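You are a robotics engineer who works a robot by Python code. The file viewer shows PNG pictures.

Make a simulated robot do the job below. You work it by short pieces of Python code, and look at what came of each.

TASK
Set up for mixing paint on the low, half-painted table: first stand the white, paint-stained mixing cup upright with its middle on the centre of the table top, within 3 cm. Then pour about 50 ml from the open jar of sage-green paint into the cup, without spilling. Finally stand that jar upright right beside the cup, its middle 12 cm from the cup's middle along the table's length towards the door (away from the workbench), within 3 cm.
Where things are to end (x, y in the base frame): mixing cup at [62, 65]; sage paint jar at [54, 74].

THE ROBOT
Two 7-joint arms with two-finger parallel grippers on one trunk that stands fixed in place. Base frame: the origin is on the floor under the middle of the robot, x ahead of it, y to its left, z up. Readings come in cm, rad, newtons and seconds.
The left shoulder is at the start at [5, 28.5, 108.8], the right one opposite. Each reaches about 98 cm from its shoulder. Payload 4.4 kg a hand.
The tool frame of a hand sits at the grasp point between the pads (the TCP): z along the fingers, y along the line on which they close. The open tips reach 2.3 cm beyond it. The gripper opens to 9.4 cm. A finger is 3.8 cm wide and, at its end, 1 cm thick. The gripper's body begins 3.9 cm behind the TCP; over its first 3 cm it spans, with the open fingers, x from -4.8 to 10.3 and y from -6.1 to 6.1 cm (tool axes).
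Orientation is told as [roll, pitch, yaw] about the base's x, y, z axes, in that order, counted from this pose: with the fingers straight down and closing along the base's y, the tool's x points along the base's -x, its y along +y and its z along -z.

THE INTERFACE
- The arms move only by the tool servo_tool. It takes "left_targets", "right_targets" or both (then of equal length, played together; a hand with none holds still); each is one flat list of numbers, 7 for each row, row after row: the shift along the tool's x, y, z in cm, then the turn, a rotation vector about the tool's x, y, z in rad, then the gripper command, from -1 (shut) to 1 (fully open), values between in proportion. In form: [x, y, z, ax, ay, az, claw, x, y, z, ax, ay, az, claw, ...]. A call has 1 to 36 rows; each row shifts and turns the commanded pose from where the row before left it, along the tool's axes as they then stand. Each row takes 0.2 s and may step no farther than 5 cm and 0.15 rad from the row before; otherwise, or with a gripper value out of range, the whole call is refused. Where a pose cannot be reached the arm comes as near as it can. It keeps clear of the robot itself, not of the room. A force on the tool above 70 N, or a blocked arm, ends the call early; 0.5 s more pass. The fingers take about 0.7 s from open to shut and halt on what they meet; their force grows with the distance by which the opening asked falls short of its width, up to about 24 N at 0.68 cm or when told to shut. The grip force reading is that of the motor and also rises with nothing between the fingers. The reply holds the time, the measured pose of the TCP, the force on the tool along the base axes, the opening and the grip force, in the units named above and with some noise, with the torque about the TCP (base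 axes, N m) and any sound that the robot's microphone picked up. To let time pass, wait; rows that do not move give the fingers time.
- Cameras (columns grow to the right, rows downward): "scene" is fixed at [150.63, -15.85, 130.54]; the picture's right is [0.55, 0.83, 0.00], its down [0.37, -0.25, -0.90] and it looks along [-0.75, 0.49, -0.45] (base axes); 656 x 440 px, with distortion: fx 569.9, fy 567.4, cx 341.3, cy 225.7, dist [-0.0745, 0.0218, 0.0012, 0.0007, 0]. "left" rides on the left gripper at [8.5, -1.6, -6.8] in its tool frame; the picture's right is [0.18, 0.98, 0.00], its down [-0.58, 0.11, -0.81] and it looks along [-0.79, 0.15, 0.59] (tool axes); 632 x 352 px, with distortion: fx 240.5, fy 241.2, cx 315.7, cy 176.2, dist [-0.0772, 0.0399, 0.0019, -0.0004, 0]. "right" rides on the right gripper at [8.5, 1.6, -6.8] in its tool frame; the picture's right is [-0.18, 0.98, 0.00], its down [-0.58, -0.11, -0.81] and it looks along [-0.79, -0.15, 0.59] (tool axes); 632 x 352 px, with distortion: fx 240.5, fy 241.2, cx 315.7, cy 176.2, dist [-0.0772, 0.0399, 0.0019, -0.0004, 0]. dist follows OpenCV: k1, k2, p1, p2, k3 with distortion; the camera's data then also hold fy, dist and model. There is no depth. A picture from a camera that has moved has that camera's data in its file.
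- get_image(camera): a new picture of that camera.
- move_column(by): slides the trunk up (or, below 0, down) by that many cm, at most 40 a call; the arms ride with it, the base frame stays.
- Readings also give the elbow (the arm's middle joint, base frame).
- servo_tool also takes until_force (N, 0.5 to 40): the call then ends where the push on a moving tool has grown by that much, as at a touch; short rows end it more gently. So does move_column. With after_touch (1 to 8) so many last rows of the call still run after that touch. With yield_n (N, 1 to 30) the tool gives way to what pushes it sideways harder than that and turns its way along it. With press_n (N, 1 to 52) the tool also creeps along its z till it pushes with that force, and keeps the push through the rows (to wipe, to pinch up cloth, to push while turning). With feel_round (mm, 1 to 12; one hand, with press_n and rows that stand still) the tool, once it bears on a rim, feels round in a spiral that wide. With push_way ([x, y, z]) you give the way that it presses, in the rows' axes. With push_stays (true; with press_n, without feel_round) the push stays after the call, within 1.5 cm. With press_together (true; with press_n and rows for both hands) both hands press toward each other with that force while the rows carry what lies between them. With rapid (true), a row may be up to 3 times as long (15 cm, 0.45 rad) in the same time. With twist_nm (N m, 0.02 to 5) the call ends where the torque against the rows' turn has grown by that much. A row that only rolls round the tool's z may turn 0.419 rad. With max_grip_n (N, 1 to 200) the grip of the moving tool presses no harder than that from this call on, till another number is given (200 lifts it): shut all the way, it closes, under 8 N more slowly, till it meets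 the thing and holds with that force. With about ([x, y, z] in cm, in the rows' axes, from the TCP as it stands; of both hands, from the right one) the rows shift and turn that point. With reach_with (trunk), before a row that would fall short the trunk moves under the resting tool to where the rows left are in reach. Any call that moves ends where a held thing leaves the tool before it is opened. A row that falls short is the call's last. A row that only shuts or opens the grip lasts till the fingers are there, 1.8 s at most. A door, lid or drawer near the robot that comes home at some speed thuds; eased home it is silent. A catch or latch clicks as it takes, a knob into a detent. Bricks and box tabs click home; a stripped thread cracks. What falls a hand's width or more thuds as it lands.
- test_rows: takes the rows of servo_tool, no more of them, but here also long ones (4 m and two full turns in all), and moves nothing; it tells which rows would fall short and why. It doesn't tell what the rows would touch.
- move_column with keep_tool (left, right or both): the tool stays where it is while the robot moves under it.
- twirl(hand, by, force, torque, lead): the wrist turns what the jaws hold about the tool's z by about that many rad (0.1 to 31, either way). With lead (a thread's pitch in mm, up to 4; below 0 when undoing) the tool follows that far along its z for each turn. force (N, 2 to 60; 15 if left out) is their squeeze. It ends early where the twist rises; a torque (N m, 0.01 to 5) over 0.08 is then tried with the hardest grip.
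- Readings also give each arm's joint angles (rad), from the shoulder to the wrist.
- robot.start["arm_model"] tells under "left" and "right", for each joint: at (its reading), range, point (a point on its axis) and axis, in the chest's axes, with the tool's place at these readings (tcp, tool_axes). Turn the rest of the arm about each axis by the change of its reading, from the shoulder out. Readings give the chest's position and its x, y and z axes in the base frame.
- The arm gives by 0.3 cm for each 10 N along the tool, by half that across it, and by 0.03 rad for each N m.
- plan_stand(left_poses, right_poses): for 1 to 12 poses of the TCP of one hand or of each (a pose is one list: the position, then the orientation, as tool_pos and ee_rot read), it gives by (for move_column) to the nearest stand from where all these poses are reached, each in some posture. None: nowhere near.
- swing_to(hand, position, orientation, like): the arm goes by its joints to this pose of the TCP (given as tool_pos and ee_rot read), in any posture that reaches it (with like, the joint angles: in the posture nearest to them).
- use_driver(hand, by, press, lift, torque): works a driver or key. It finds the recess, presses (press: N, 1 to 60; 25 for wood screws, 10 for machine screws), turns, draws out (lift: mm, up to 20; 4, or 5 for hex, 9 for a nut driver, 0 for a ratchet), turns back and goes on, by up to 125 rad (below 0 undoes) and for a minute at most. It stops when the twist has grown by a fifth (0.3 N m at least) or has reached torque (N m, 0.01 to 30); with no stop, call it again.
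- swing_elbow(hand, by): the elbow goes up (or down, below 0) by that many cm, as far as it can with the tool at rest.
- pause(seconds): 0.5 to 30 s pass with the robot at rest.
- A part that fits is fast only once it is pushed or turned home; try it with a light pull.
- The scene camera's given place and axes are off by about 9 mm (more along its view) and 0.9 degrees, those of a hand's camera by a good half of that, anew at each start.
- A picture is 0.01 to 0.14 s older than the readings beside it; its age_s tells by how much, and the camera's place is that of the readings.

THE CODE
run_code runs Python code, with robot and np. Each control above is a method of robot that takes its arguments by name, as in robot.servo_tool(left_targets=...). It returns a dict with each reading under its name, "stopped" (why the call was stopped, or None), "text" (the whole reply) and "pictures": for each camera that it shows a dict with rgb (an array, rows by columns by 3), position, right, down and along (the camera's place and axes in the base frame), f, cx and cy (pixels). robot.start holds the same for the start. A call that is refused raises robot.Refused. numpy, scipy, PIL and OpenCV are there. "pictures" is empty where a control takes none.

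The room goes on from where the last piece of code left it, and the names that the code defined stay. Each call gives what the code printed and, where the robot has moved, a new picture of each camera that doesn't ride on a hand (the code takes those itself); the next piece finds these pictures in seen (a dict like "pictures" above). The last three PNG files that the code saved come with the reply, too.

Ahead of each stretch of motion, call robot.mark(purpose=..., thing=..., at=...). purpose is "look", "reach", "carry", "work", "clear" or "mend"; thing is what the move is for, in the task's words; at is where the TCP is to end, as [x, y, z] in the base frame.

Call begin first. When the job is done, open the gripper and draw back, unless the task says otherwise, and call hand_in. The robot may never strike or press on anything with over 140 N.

Request:
begin()

```text
The code runs in /workdir/runs/start0.
clock: 0.0
left_tool_pos: [38.17, 45.43, 96.93]
left_ee_rot: [0.001, -0.001, 0.002]
left_contact_force: [-0.3, 0.2, -0.2]
left_wrist_torque: [-0.03, 0.02, 0.03]
left_finger_gap: 9.42
left_grasp_force: 0.1
left_joint angles: [0.286, 1.534, -0.134, 2.292, 1.644, -1.709, 0.735]
left_elbow: [7.44, 70.47, 107.46]
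right_tool_pos: [58.12, 10.16, 99.36]
right_ee_rot: [0.001, 0.0, 0.0]
right_contact_force: [0.1, -0.4, -0.1]
right_wrist_torque: [0.01, 0.03, -0.02]
right_finger_gap: 9.41
right_grasp_force: 0.0
right_joint angles: [1.614, 0.037, -1.463, 1.37, -1.55, 1.688, -1.803]
right_elbow: [46.92, -27.74, 110.79]
trunk travel left (down, up): [-16.7, 39.6]
chest position: [-0.07, 0.06, 108.81]
chest axes: [[1.0, 0.0004, 0.0], [-0.0004, 1.0, 0.0], [0.0, 0.0, 1.0]]
at 0 s; pictures: scene
```

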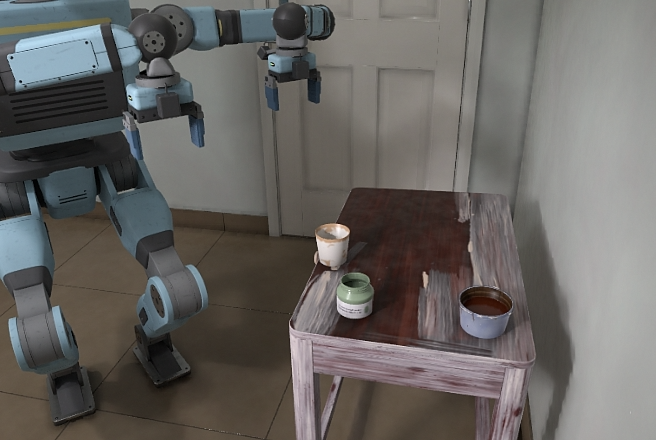

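```python
from PIL import Image
import cv2, json
print(robot.start.keys())
print(robot.start['arm_model'])
P={}
for c in ['scene','left','right']:
    r=robot.get_image(camera=c)
    p=r['pictures'][c]; P[c]=p
    print(c,{k:v for k,v in p.items() if k!='rgb'})
    im=Image.fromarray(p['rgb'])
    if c=='scene':
        im.crop((270,170,560,390)).resize((1450,1100),Image.LANCZOS).save(c+'.png')
    else: im.resize((1264,704),Image.LANCZOS).save(c+'.png')
```

```text
dict_keys(['stopped', 'text', 'clock', 'left_tool_pos', 'left_ee_rot', 'left_contact_force', 'left_wrist_torque', 'left_finger_gap', 'left_grasp_force', 'left_joint angles', 'left_elbow', 'right_tool_pos', 'right_ee_rot', 'right_contact_force', 'right_wrist_torque', 'right_finger_gap', 'right_grasp_force', 'right_joint angles', 'right_elbow', 'trunk travel left (down, up)', 'chest position', 'chest axes', 'pictures', 'arm_model'])
{'left': {'at': [0.28641, 1.53345, -0.13526, 2.29127, 1.64393, -1.70815, 0.73409], 'range': [[-1.15192, 2.96706], [-0.40143, 2.56563], [-2.56563, 2.56563], [0.03491, 2.51327], [-2.86234, 2.86234], [-2.00713, 2.00713], [-3.00197, 3.00197]], 'point': [[5.0, 20.94, 0.0], [5.0, 28.5, 0.0], [5.13, 41.09, -0.45], [7.42, 70.46, -1.21], [18.16, 63.47, 0.69], [38.18, 45.43, 4.41], [38.18, 45.43, -1.09]], 'axis': [[0.0, -1.0, 0.0], [0.9593, 0.0, 0.2824], [-0.0106, -0.9993, 0.0359], [0.1504, -0.0371, -0.9879], [-0.7359, 0.6631, -0.1369], [-0.6694, -0.7429, 0.0], [0.0, 0.0, 1.0]], 'slides': [False, False, False, False, False, False, False], 'tcp': [38.18, 45.43, -11.79], 'tool_axes': [[-1.0, -0.0007, 0.0], [-0.0007, 1.0, 0.0], [0.0, 0.0, -1.0]]}, 'right': {'at': [1.61478, 0.03648, -1.46206, 1.37061, -1.5495, 1.68773, -1.80327], 'range': [[-1.15192, 2.96706], [-0.40143, 2.56563], [-2.56563, 2.56563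], [0.03491, 2.51327], [-2.86234, 2.86234], [-2.00713, 2.00713], [-3.00197, 3.00197]], 'point': [[5.0, -20.94, 0.0], [5.0, -28.5, 0.0], [17.58, -28.96, 0.55], [46.99, -28.05, 2.06], [51.88, -16.15, 3.6], [58.12, 10.14, 6.77], [58.12, 10.14, 1.27]], 'axis': [[0.0, -1.0, 0.0], [0.0439, 0.0, -0.999], [0.9984, -0.0365, 0.0439], [-0.0476, -0.1085, 0.993], [0.2295, 0.9663, 0.1166], [-0.9729, 0.2311, 0.0], [-0.0001, -0.0001, -1.0]], 'slides': [False, False, False, False, False, False, False], 'tcp': [58.12, 10.14, -9.43], 'tool_axes': [[-1.0, 0.0006, 0.0001], [0.0006, 1.0, -0.0001], [-0.0001, -0.0001, -1.0]]}}
scene {'position': array([150.63, -15.85, 130.54]), 'right': array([0.5512, 0.8344, 0.    ]), 'down': array([ 0.3713, -0.2453, -0.8955]), 'along': array([-0.7472,  0.4936, -0.445 ]), 'f': 569.9, 'cx': 341.3, 'cy': 225.7, 'fy': 567.4, 'dist': array([-0.0745,  0.0218,  0.0012,  0.0007,  0.    ]), 'model': 'radial', 'age_s': 0.021}
left {'position': array([ 29.56,  43.92, 103.98]), 'right': array([-1.836e-01,  9.830e-01,  4.000e-04]), 'down': array([0.582 , 0.1084, 0.8059]), 'along': array([ 0.7922,  0.1481, -0.592 ]), 'f': 240.5, 'cx': 315.7, 'cy': 176.2, 'fy': 241.2, 'dist': array([-0.0772,  0.0399,  0.0019, -0.0004,  0.    ]), 'model': 'radial', 'age_s': 0.027}
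right {'position': array([ 49.56,  11.72, 106.19]), 'right': array([1.839e-01, 9.830e-01, 6.000e-04]), 'down': array([ 0.5815, -0.1092,  0.8062]), 'along': array([ 0.7925, -0.148 , -0.5917]), 'f': 240.5, 'cx': 315.7, 'cy': 176.2, 'fy': 241.2, 'dist': array([-0.0772,  0.0399,  0.0019, -0.0004,  0.    ]), 'model': 'radial', 'age_s': 0.015}
at 0 s; pictures: scene.png, left.png, right.png
```

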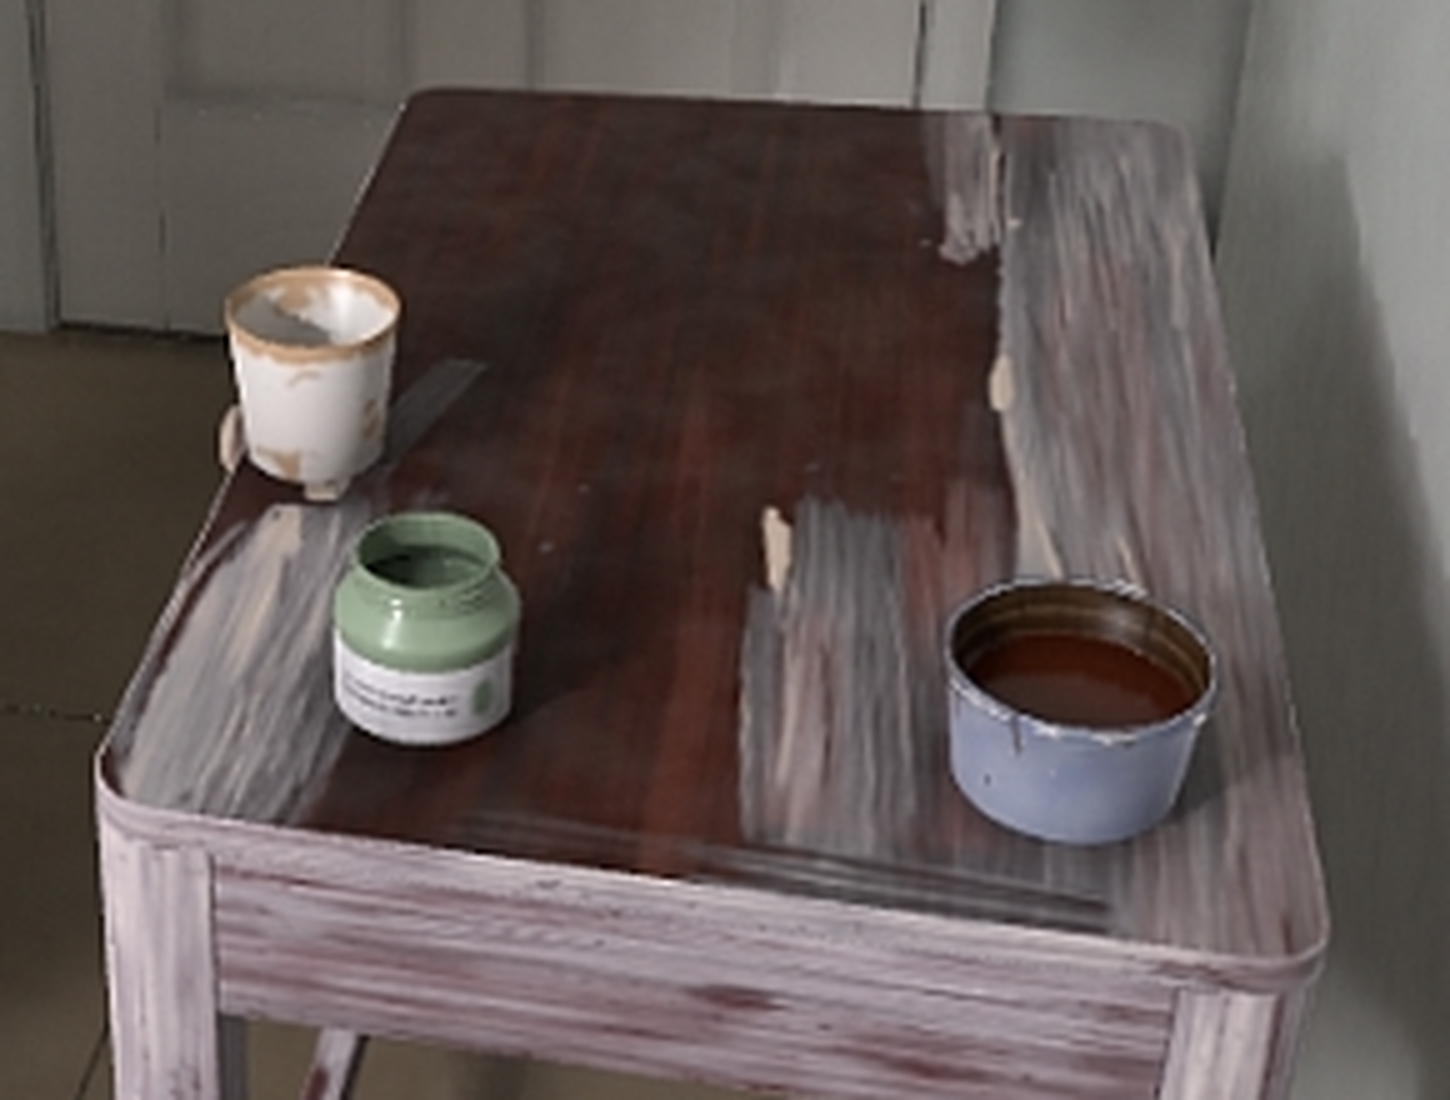

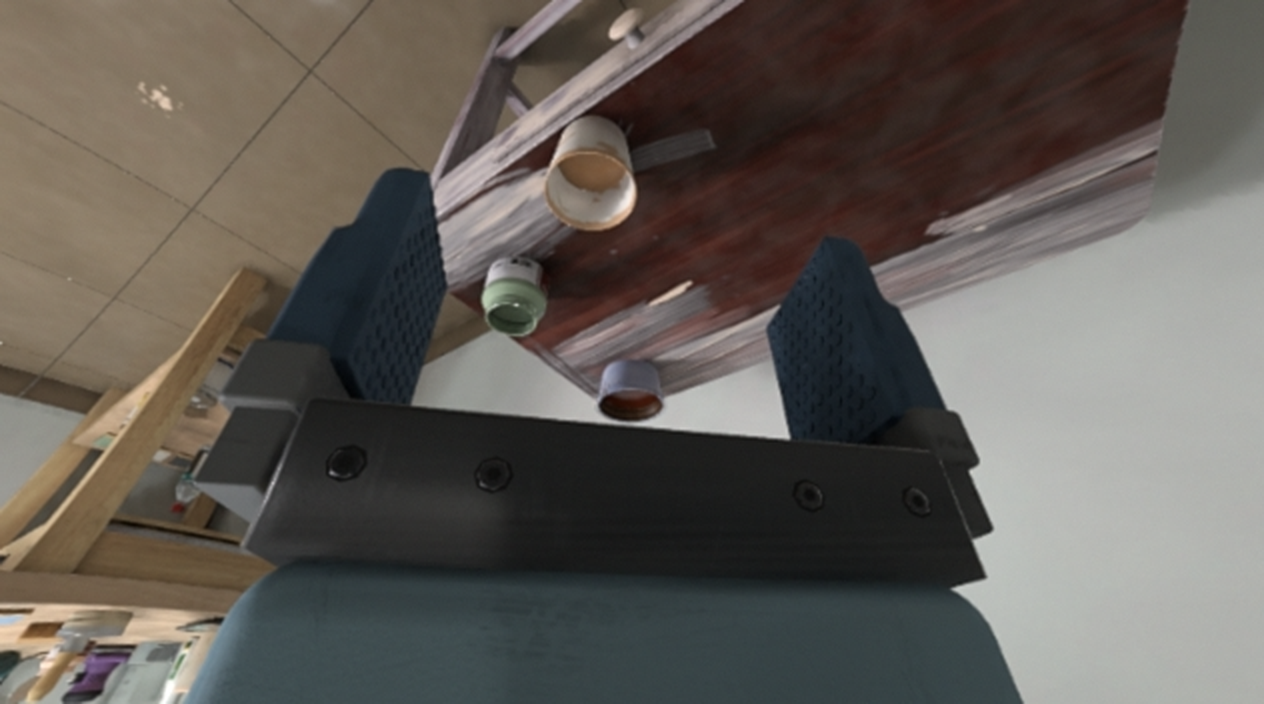

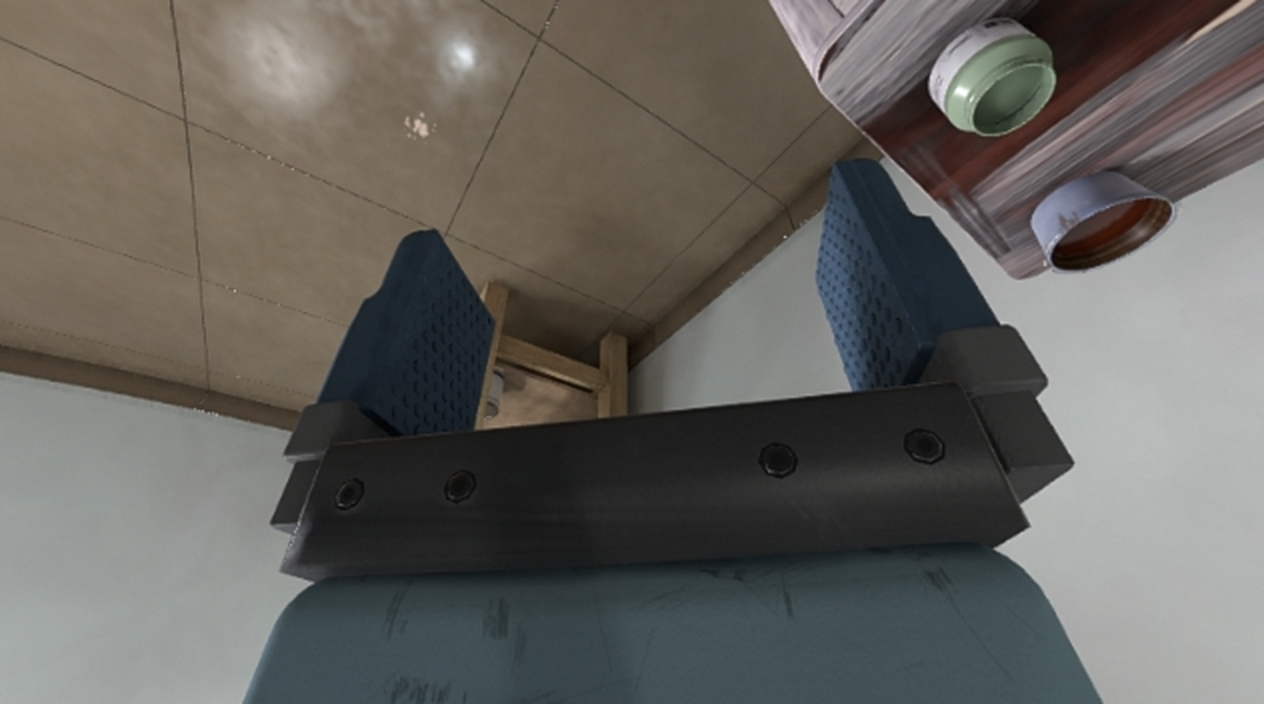

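```python
from scipy.spatial.transform import Rotation as Rot
from scipy.optimize import least_squares
from PIL import ImageDraw
def Kof(p): return np.array([[p['f'],0,p['cx']],[0,p['fy'],p['cy']],[0,0,1.]])
def ray(p,u,v):
    n=cv2.undistortPointsIter(np.array([[[u,v]]],float),Kof(p),np.array(p['dist']),None,None,(3,100,1e-9))[0,0]
    d=n[0]*p['right']+n[1]*p['down']+p['along']; return d/np.linalg.norm(d)
def proj(p,X):
    X=np.atleast_2d(np.array(X,float))-p['position']
    C=np.stack([X@p['right'],X@p['down'],X@p['along']],1)
    return cv2.projectPoints(C,np.zeros(3),np.zeros(3),Kof(p),np.array(p['dist']))[0][:,0]
def onz(p,u,v,z):
    d=ray(p,u,v); return p['position']+d*(z-p['position'][2])/d[2]
def tri(obs):
    A=np.zeros((3,3));b=np.zeros(3)
    for p,u,v in obs:
        d=ray(p,u,v);M=np.eye(3)-np.outer(d,d);A+=M;b+=M@p['position']
    X=np.linalg.solve(A,b)
    return X,[np.round(proj(p,X)[0]-[u,v],1) for p,u,v in obs]
def zoom(p,box,s,name=None,curves=(),step=10):
    im=Image.fromarray(p['rgb']).crop(box).resize(((box[2]-box[0])*s,(box[3]-box[1])*s),Image.BICUBIC)
    d=ImageDraw.Draw(im)
    for x in range(-(-box[0]//step)*step,box[2],step):
        X=(x-box[0]+.5)*s; d.line([X,0,X,8],fill='yellow'); d.text((X+2,8),str(x),fill='yellow')
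    for y in range(-(-box[1]//step)*step,box[3],step):
        Y=(y-box[1]+.5)*s; d.line([0,Y,8,Y],fill='yellow'); d.text((10,Y-5),str(y),fill='yellow')
    for c in curves:
        uv=proj(p,c)
        for u,v in uv:
            X=(u-box[0]+.5)*s;Y=(v-box[1]+.5)*s
            d.ellipse([X-1.2,Y-1.2,X+1.2,Y+1.2],fill='red')
    if name: im.save(name)
    return im
def circ(x,y,z,r,n=48):
    t=np.linspace(0,2*np.pi,n,endpoint=False); return np.stack([x+r*np.cos(t),y+r*np.sin(t),z+0*t],1)
def avgpic(c,n=6):
    ps=[robot.get_image(camera=c)['pictures'][c] for i in range(n)]
    p=dict(ps[-1]); p['rgb']=np.mean([q['rgb'] for q in ps],0).round().astype(np.uint8)
    for k in ['position','right','down','along']: p[k]=np.mean([q[k] for q in ps],0)
    return p
P={c:avgpic(c) for c in ['scene','left','right']}
zoom(P['scene'],(300,215,390,325),10,'a.png')
zoom(P['left'],(230,50,330,175),9,'b.png')
zoom(P['right'],(450,0,540,80),12,'c.png')
print(robot.get_image(camera='scene')['text'])
```

```text
taken
at 0 s; pictures: a.png, b.png, c.png
```

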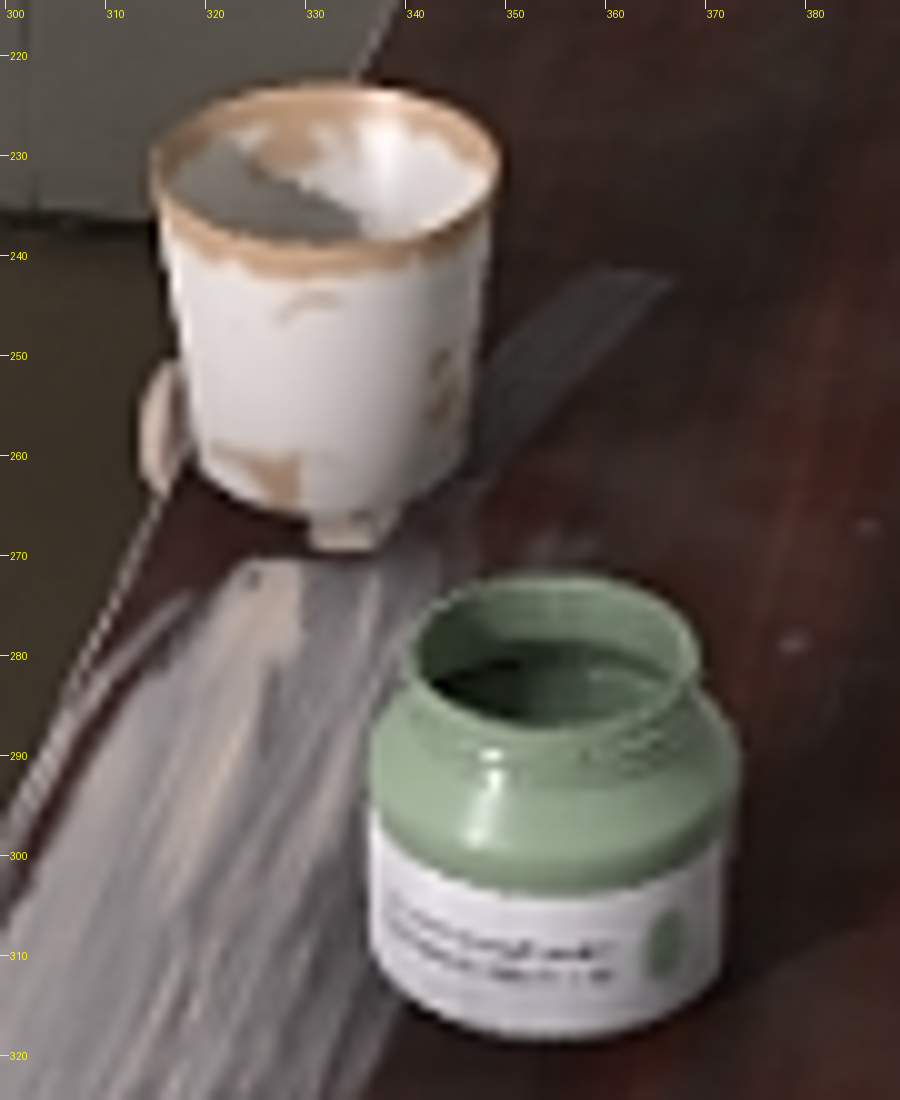

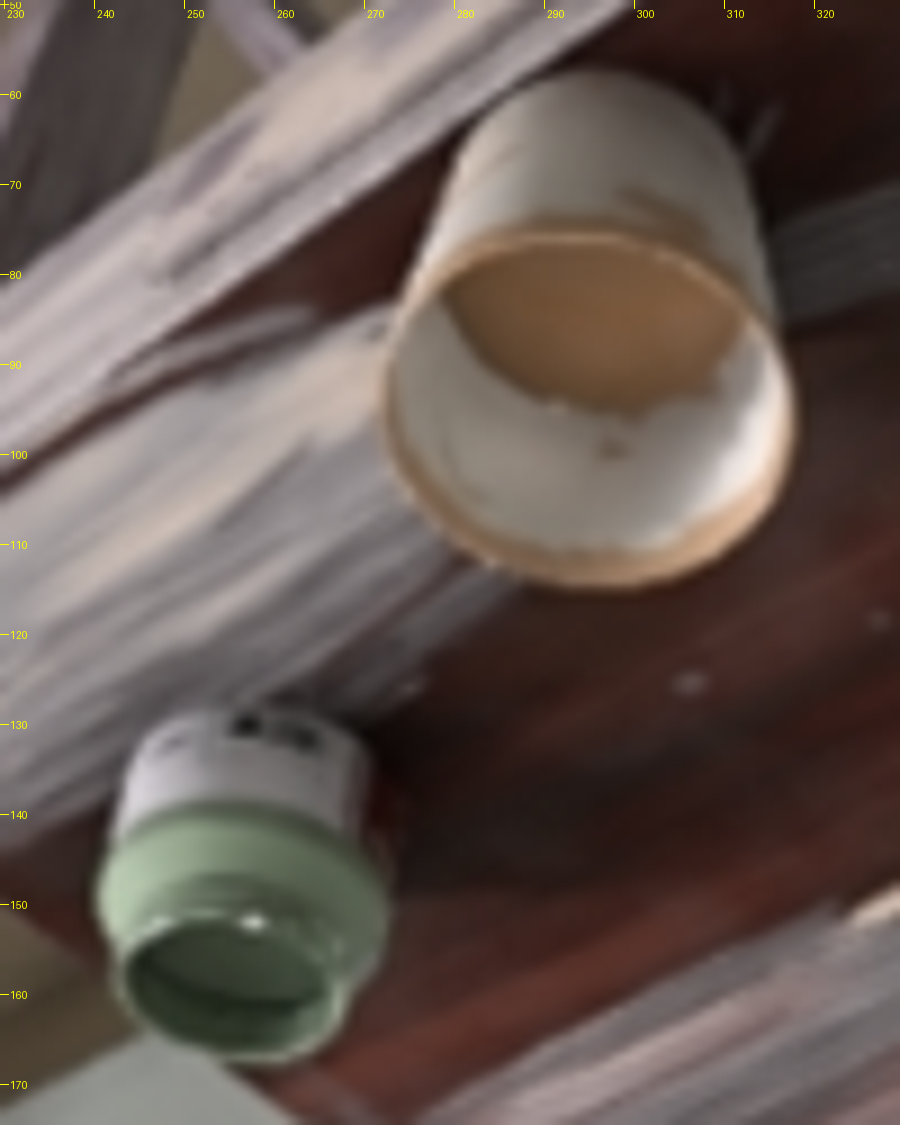

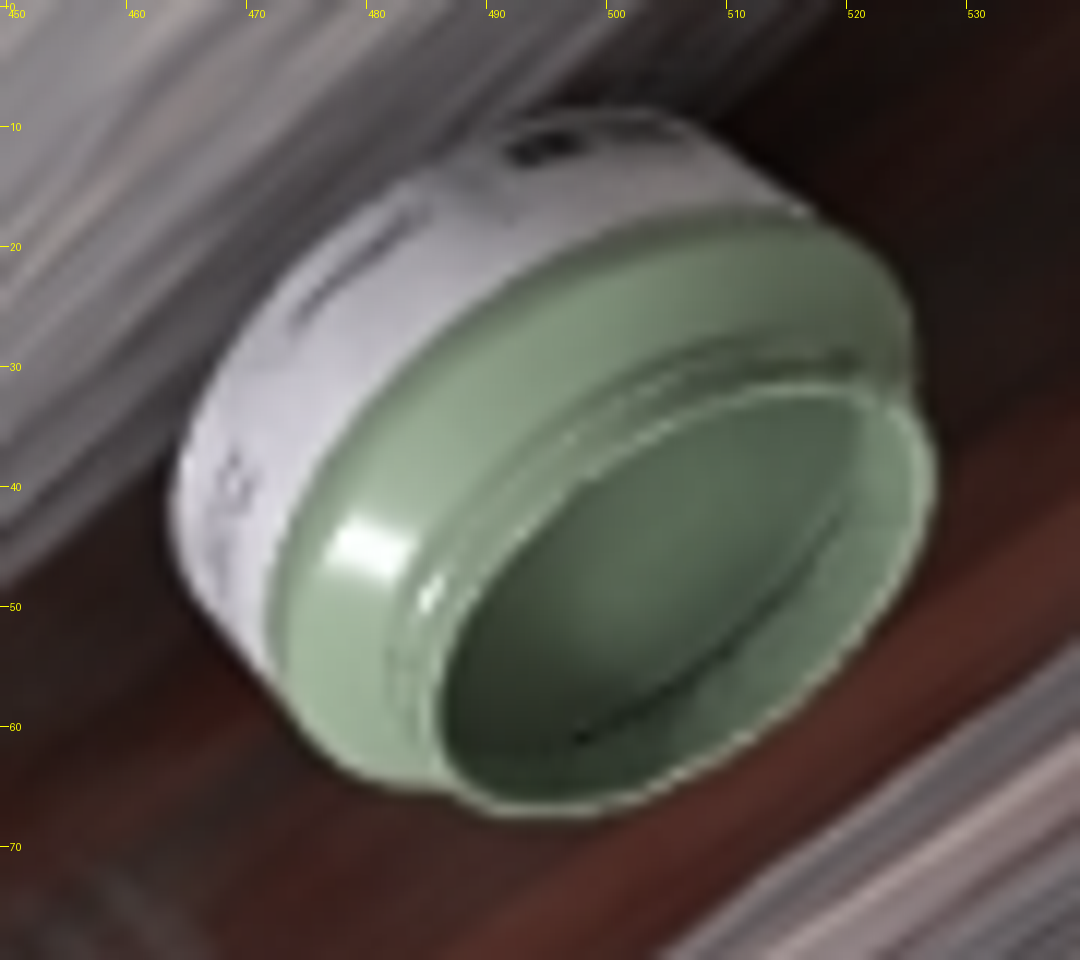

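```python
def zp(box,s,pts): return np.array([[box[0]+x/s-.5,box[1]+y/s-.5] for x,y in pts])
OBS=[] # (picture, cam name, feature, pts)
S=lambda pts: zp((300,215),10,pts); L=lambda pts: zp((230,50),9,pts); Rr=lambda pts: zp((450,0),12,pts)
OBS+=[(P['scene'],'scene','cuprim',S([(152,172),(200,108),(260,88),(330,82),(400,90),(460,113),(500,160),(330,249),(240,238),(420,234)])),
(P['scene'],'scene','cupbase',S([(200,468),(240,497),(290,513),(410,500),(455,462)])),
(P['scene'],'scene','jarrim',S([(405,655),(440,603),(490,581),(550,574),(620,583),(675,612),(700,655),(670,703),(610,727),(550,734),(480,722),(430,694)])),
(P['scene'],'scene','jarbase',S([(371,965),(400,1000),(460,1028),(540,1040),(620,1030),(690,995),(720,955)])),
(P['left'],'left','cuprim',L([(381,400),(400,325),(440,275),(500,240),(570,229),(650,240),(720,280),(775,345),(795,420),(775,495),(720,555),(610,590),(520,575),(440,525),(398,465)])),
(P['left'],'left','cupbase',L([(460,150),(490,105),(540,77),(595,68),(660,82),(710,115),(745,165)])),
(P['left'],'left','jarrim',L([(118,970),(140,928),(200,908),(260,915),(320,950),(348,1005),(325,1048),(260,1065),(190,1053),(135,1015)])),
(P['left'],'left','jarbase',L([(135,750),(170,715),(240,700),(320,712),(365,750)])),
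(P['right'],'right','jarrim',Rr([(428,700),(450,615),(520,525),(600,455),(700,400),(800,378),(880,388),(925,430),(936,490),(910,580),(850,660),(760,735),(660,792),(560,817),(480,808),(440,770)])),
(P['right'],'right','jarbase',Rr([(168,510),(190,410),(250,305),(340,220),(430,160),(520,117),(610,103),(680,115)]))]
def corr(p,e):
    q=dict(p); A=np.stack([p['right'],p['down'],p['along']],1)
    q['position']=p['position']+A@e[:3]
    B=A@Rot.from_rotvec(e[3:]).as_matrix()
    q['right'],q['down'],q['along']=B.T
    return q
def cdist(p,c,pts):
    uv=proj(p,circ(*c,n=180)); out=[]
    cen=uv.mean(0)
    for q in pts:
        i=np.argmin(((uv-q)**2).sum(1)); t=uv[(i+1)%180]-uv[i-1]; n=np.array([t[1],-t[0]]);n/=np.linalg.norm(n)
        if n@(uv[i]-cen)<0:n=-n
        out.append(n@(q-uv[i]))
    return np.array(out)
cams=['scene','left','right']
sig={'scene':np.array([.5,.5,.8,.009,.009,.009]),'left':np.array([.3,.3,.4,.005,.005,.005]),'right':np.array([.3,.3,.4,.005,.005,.005])}
def feats(x):
    zt,cx,cy,ch,cr,cb,jx,jy,jh,jr,jb=x[:11]
    return {'cuprim':(cx,cy,zt+ch,cr),'cupbase':(cx,cy,zt+.1,cb),'jarrim':(jx,jy,zt+jh,jr),'jarbase':(jx,jy,zt+.2,jb)}
def res(x):
    F=feats(x);E={c:x[11+6*i:17+6*i]*sig[c] for i,c in enumerate(cams)}
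    r=[cdist(corr(p,E[c]),F[f],pts)/.4 for p,c,f,pts in OBS]
    return np.concatenate(r+[x[11:]])
print(tri([(P['scene'],332,231),(P['left'],295,95)]))
print(tri([(P['scene'],354.7,280),(P['left'],255.5,159),(P['right'],506,49)]))
c0=tri([(P['scene'],332,231),(P['left'],295,95)])[0];j0=tri([(P['scene'],354.7,280),(P['left'],255.5,159),(P['right'],506,49)])[0]
x0=np.r_[c0[2]-8,c0[0],c0[1],8,4,3.3,j0[0],j0[1],7,2.7,3.5,np.zeros(18)]
s=least_squares(res,x0);x=s.x
np.set_printoptions(precision=3,suppress=True,linewidth=150)
print(x[:11],'\n',x[11:].reshape(3,6),np.sqrt(np.mean(s.fun**2)))
print(np.sqrt(np.diag(np.linalg.inv(s.jac.T@s.jac)))[:11])
E={c:x[11+6*i:17+6*i]*sig[c] for i,c in enumerate(cams)}
ps=corr(P['scene'],E['scene'])
cs=[onz(ps,270+u/5-.5,170+v/5-.5,x[0]) for u,v in [(412,86),(1185,122),(1340,968),(82,792)]]
print(np.array(cs),np.mean(cs,0))
print(tri([(ps,486,301),(corr(P['left'],E['left']),315,202),(corr(P['right'],E['right']),556,117)]))
```

```text
(array([52.78547961, 45.48539847, 71.56467104]), [array([-2.8,  1. ]), array([3.4, 2.7])])
(array([71.71896037, 38.37859687, 69.89761997]), [array([-4.5,  4.6]), array([0.3, 1.2]), array([8.7, 0.4])])
[61.157 54.256 45.458  7.527  3.944  3.174 73.003 38.651  6.937  2.897  3.703] 
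 [[-0.73   0.978  0.492 -2.5    0.409 -0.362]
 [ 0.494 -0.296  0.235  1.019  1.731  0.444]
 [-0.008  0.939 -0.437  0.278  0.216  0.532]] 0.6823639045964516
[0.407 0.289 0.273 0.09  0.034 0.06  0.317 0.264 0.077 0.023 0.046]
[[ 22.135  73.105  61.157]
 [ 50.995 108.335  61.157]
 [104.946  56.634  61.157]
 [ 71.122  23.949  61.157]] [62.299 65.506 61.157]
(array([91.249, 56.381, 66.877]), [array([-1.1, -0.2]), array([1.2, 0.2]), array([-2. ,  0.8])])
at 0 s; pictures: none, as the robot has not moved
```

```python
R0=np.diag([-1.,1,-1])
def Rof(rpy): return Rot.from_euler('xyz',rpy).as_matrix()@R0
def rpyof(R): return Rot.from_matrix(R@R0).as_euler('xyz')
def Rt(phi,th):
    f,t=np.radians([phi,th])
    z=np.array([np.cos(t)*np.cos(f),np.cos(t)*np.sin(f),-np.sin(t)]);xx=np.array([np.sin(t)*np.cos(f),np.sin(t)*np.sin(f),np.cos(t)])
    return np.stack([xx,np.cross(z,xx),z],1)
def rows_of(p0,Ra,poses):
    out=[]
    for p,R,g in poses:
        out+=list(Ra.T@(np.array(p)-p0))+list(Rot.from_matrix(Ra.T@R).as_rotvec())+[g]
        p0,Ra=np.array(p,float),R
    return [float(v) for v in out]
def slerp(A,B,t): return A@Rot.from_rotvec(t*Rot.from_matrix(A.T@B).as_rotvec()).as_matrix()
last=robot.start
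def cur(): return np.array(last['left_tool_pos'],float),Rof(last['left_ee_rot'])
p0,Ra=cur()
for phi in [20,30,40]:
    Rg=Rt(phi,35)
    plan=[([43,42,86],slerp(Ra,Rg,.5),1),([47,41,73],Rg,1),([53.5,45,67],Rg,1),([57,55,71],Rg,1),([61,64.5,67],Rg,1),([55,60,73],Rg,1),([66,34,71],Rg,1),([72,38,65],Rg,1),([66,48,72],Rg,1),([55,60,72],Rg,1),([56,61,73],Rt(phi,70),1),([57,62,73],Rt(phi,95),1),([57,62,75],Rt(phi,120),1),([55,60,72],Rg,1),([53,73.5,65],Rg,1),([46,68,75],Rg,1)]
    r=robot.test_rows(left_targets=rows_of(p0,Ra,plan))
    print(phi,r['text'],[k for k in r])
```

```text
20 every row is in reach ['stopped', 'text', 'every row is in reach', 'pictures']
30 every row is in reach ['stopped', 'text', 'every row is in reach', 'pictures']
40 every row is in reach ['stopped', 'text', 'every row is in reach', 'pictures']
at 0 s; pictures: scene
```

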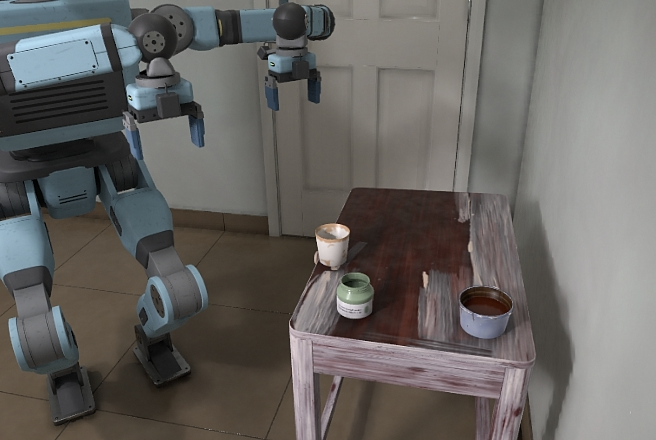

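```python
def fingerpts(pos,R,gap):
    pts=[]
    for sy in (-1,1):
        for xx in (-1.9,0,1.9):
            for yy in (gap/2,gap/2+1):
                pts.append(np.array(pos)+R@[xx,sy*yy,2.3])
    return np.array(pts)
st=robot.start
zoom(ps,(250,45,335,125),12,'a.png',[fingerpts(st['left_tool_pos'],Rof(st['left_ee_rot']),9.4)])
zoom(ps,(115,85,215,170),11,'b.png',[fingerpts(st['right_tool_pos'],Rof(st['right_ee_rot']),9.4)])
```

```text
at 0 s; pictures: a.png, b.png
```

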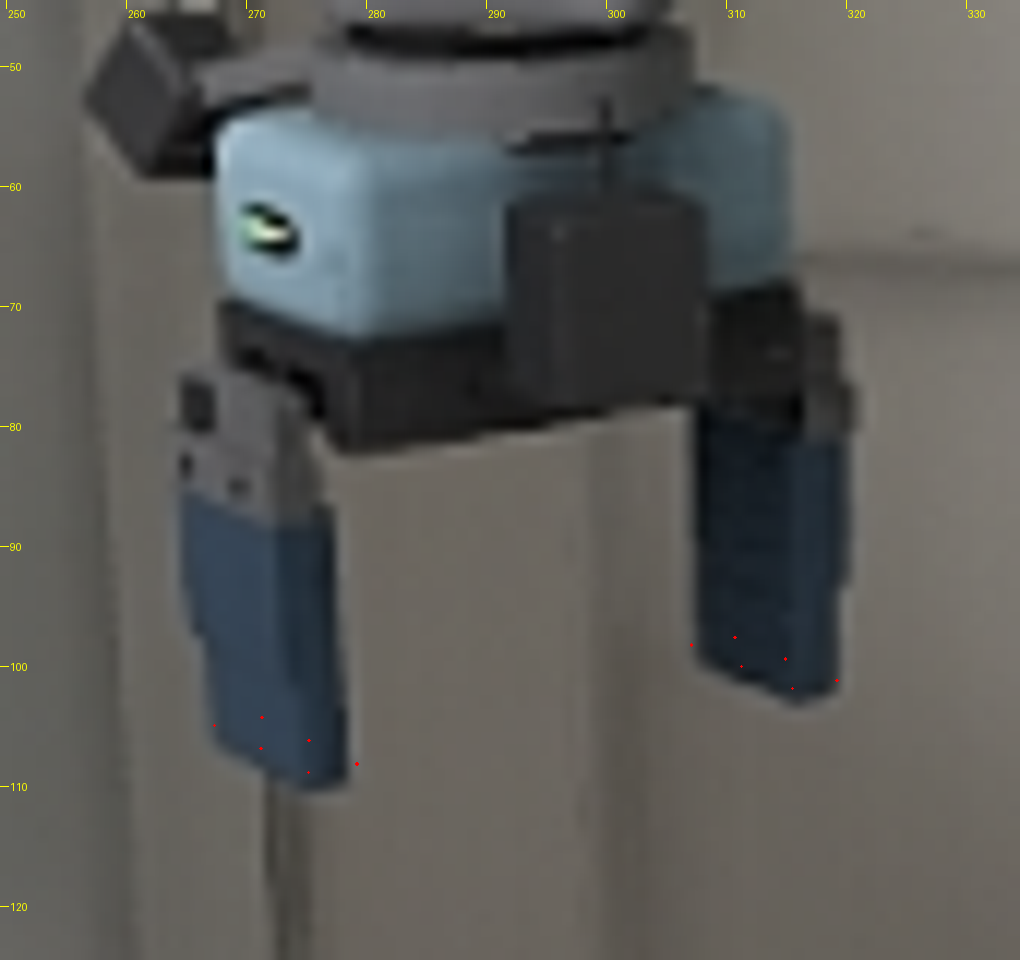

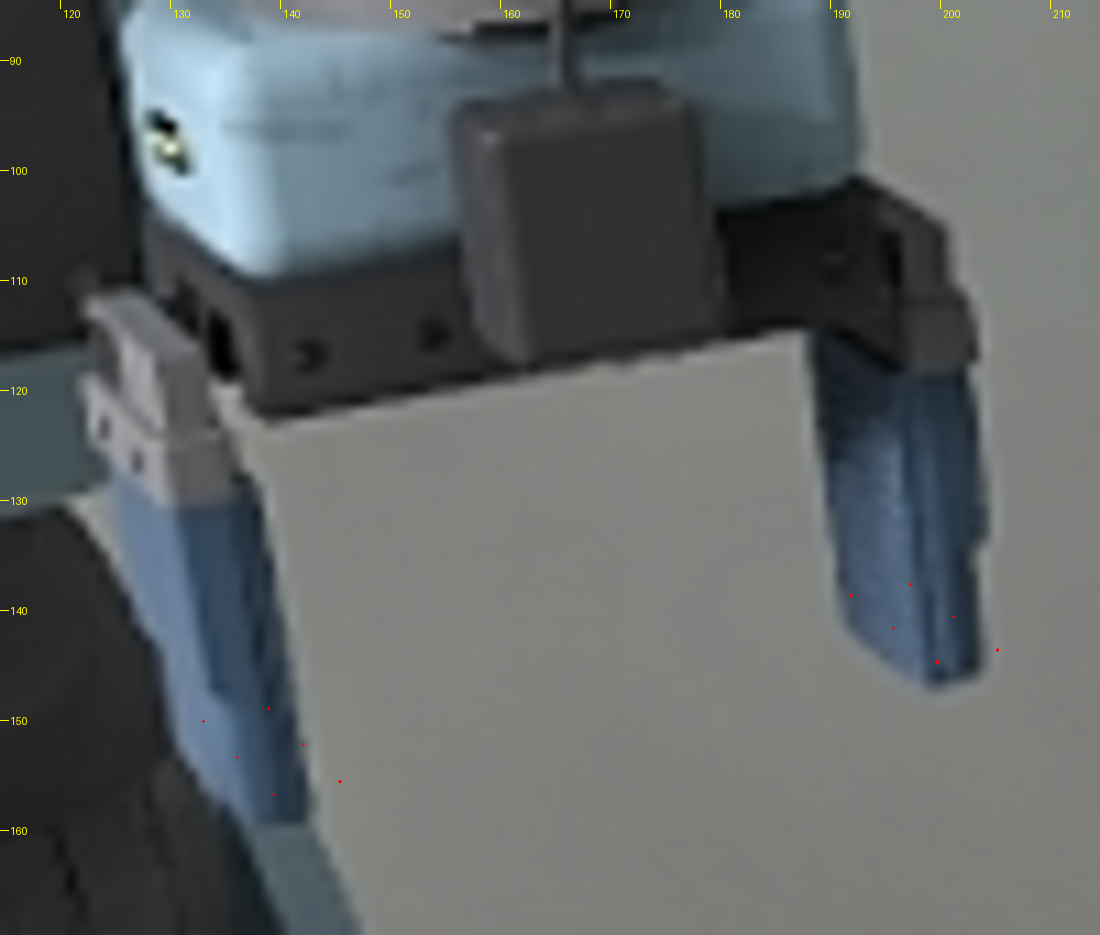

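```python
def tp(st,h,v): return np.array(st[h+'_tool_pos'])+Rof(st[h+'_ee_rot'])@np.array(v)
PTS=[(tp(st,'left',[-1.85,-5.65,2.3]),(274.8,110.6)),(tp(st,'left',[-1.85,4.7,2.3]),(315.7,103.4)),(tp(st,'right',[-1.85,-5.65,2.3]),(137.6,159.8)),(tp(st,'right',[-1.85,4.7,2.3]),(198.8,147.4))]
sig['scene'][3:]=.012
def res(x):
    F=feats(x);E={c:x[11+6*i:17+6*i]*sig[c] for i,c in enumerate(cams)}
    r=[cdist(corr(p,E[c]),F[f],pts)/.5 for p,c,f,pts in OBS]
    q=corr(P['scene'],E['scene'])
    r+=[(proj(q,X)[0]-uv)/.7 for X,uv in PTS]
    return np.concatenate(r+[x[11:]])
def refit():
    global x,E,ps,s
    s=least_squares(res,x);x=s.x
    print(x[:11],'\n',x[11:].reshape(3,6),np.sqrt(np.mean(s.fun**2)))
    print(np.sqrt(np.diag(np.linalg.inv(s.jac.T@s.jac)))[:11])
    E={c:x[11+6*i:17+6*i]*sig[c] for i,c in enumerate(cams)}
    ps=corr(P['scene'],E['scene'])
refit()
def bez(C,t):
    C=[np.array(c,float) for c in C]
    while len(C)>1: C=[a*(1-t)+b*t for a,b in zip(C,C[1:])]
    return C[0]
def ease(t): return t*t*(3-2*t)
def show(r):
    for k in ['stopped','clock','left_tool_pos','left_ee_rot','left_contact_force','left_wrist_torque','left_finger_gap','left_grasp_force','left_joint angles','left_elbow']: print(k,r.get(k))
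def path(ctrl,R1,g,n,g0=None):
    p0,Ra=cur(); poses=[]
    for i in range(1,n+1):
        t=ease(i/n); poses.append((bez([p0]+list(ctrl),t),slerp(Ra,R1,t),g if g0 is None else g0+(g-g0)*t))
    return rows_of(p0,Ra,poses)
def run(rows,**kw):
    global last
    last=robot.servo_tool(left_targets=rows,**kw); show(last); return last
PHI=35;TH=35
Rg=Rt(PHI,TH)
cupax=np.array([x[1],x[2],x[0]+5.8])
pre=cupax-Rg[:,2]*9.5
print(pre)
rows=path([[40,42,88],pre-Rg[:,2]*6,pre],Rg,1,28)
a=np.array(rows).reshape(-1,7);print(np.linalg.norm(a[:,:3],axis=1).max(),np.linalg.norm(a[:,3:6],axis=1).max())
t=robot.test_rows(left_targets=rows);print(t['text'])
if 'every row is in reach' in t['text'] and np.linalg.norm(a[:,3:6],axis=1).max()<.15:
    robot.mark(purpose='reach',thing='mixing cup',at=[float(v) for v in cupax-Rg[:,2]*1])
    run(rows)
    pl=avgpic('left'); F=feats(x)
    zoom(corr(pl,E['left']),(0,0,632,352),2,'a.png',[circ(*F['cuprim']),circ(*F['cupbase']),circ(*F['jarrim'])],step=50)
```

```text
[61.697 54.106 45.386  7.489  3.911  3.127 72.751 38.609  6.881  2.875  3.669] 
 [[-0.333  0.289  1.415 -1.804  0.094  0.114]
 [ 0.524  0.007  0.067  0.597  1.354  0.383]
 [ 0.364  1.004 -0.752  0.101  0.522  0.641]] 0.5679940234973067
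[0.231 0.226 0.197 0.094 0.032 0.062 0.228 0.208 0.08  0.022 0.051]
[47.731 40.922 72.946]
1.6052243698484323 0.13921140572544652
every row is in reach
stopped None
clock 6.1
left_tool_pos [47.67, 40.85, 72.96]
left_ee_rot [0.003, 0.961, -2.532]
left_contact_force [-0.8, -0.1, -1.2]
left_wrist_torque [0.02, 0.0, 0.03]
left_finger_gap 9.42
left_grasp_force 0.1
left_joint angles [0.85, 1.161, -1.541, 2.176, 0.005, -1.501, -1.206]
left_elbow [18.95, 66.12, 96.33]
at 6 s; pictures: scene, a.png
```

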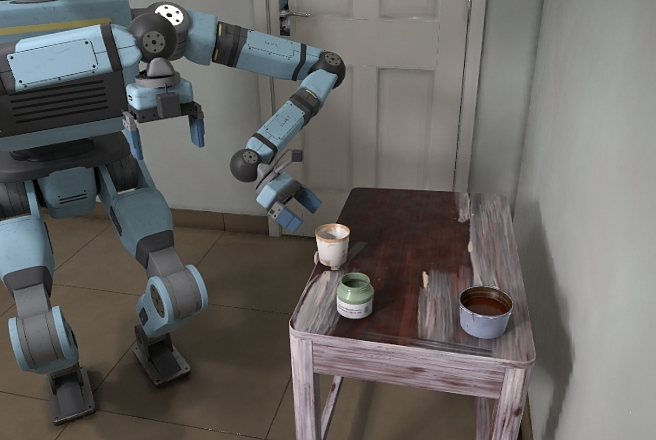

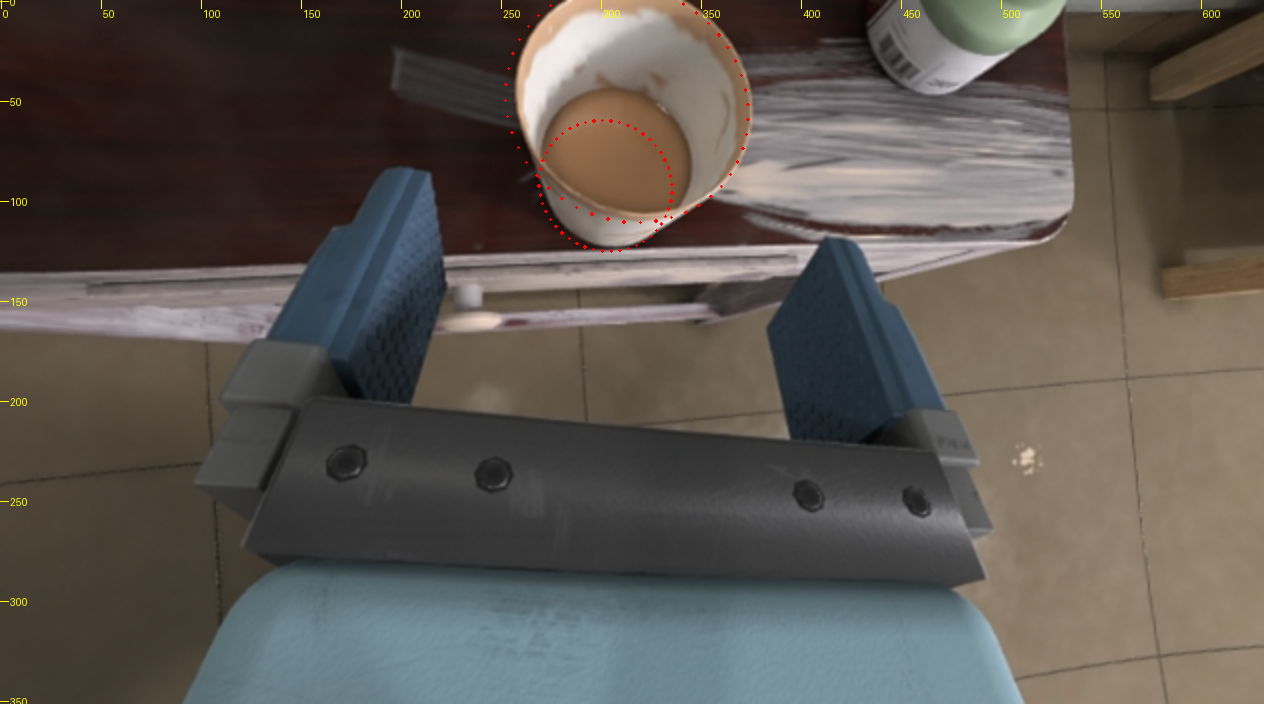

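```python
pl1=pl; st1=last
zoom(pl1,(245,0,395,135),8,'a.png')
zoom(pl1,(150,70,480,240),4,'b.png')
sc1=avgpic('scene')
zoom(corr(sc1,E['scene']),(250,160,360,275),9,'c.png',[fingerpts(last['left_tool_pos'],Rof(last['left_ee_rot']),9.4)])
```

```text
at 6 s; pictures: a.png, b.png, c.png
```

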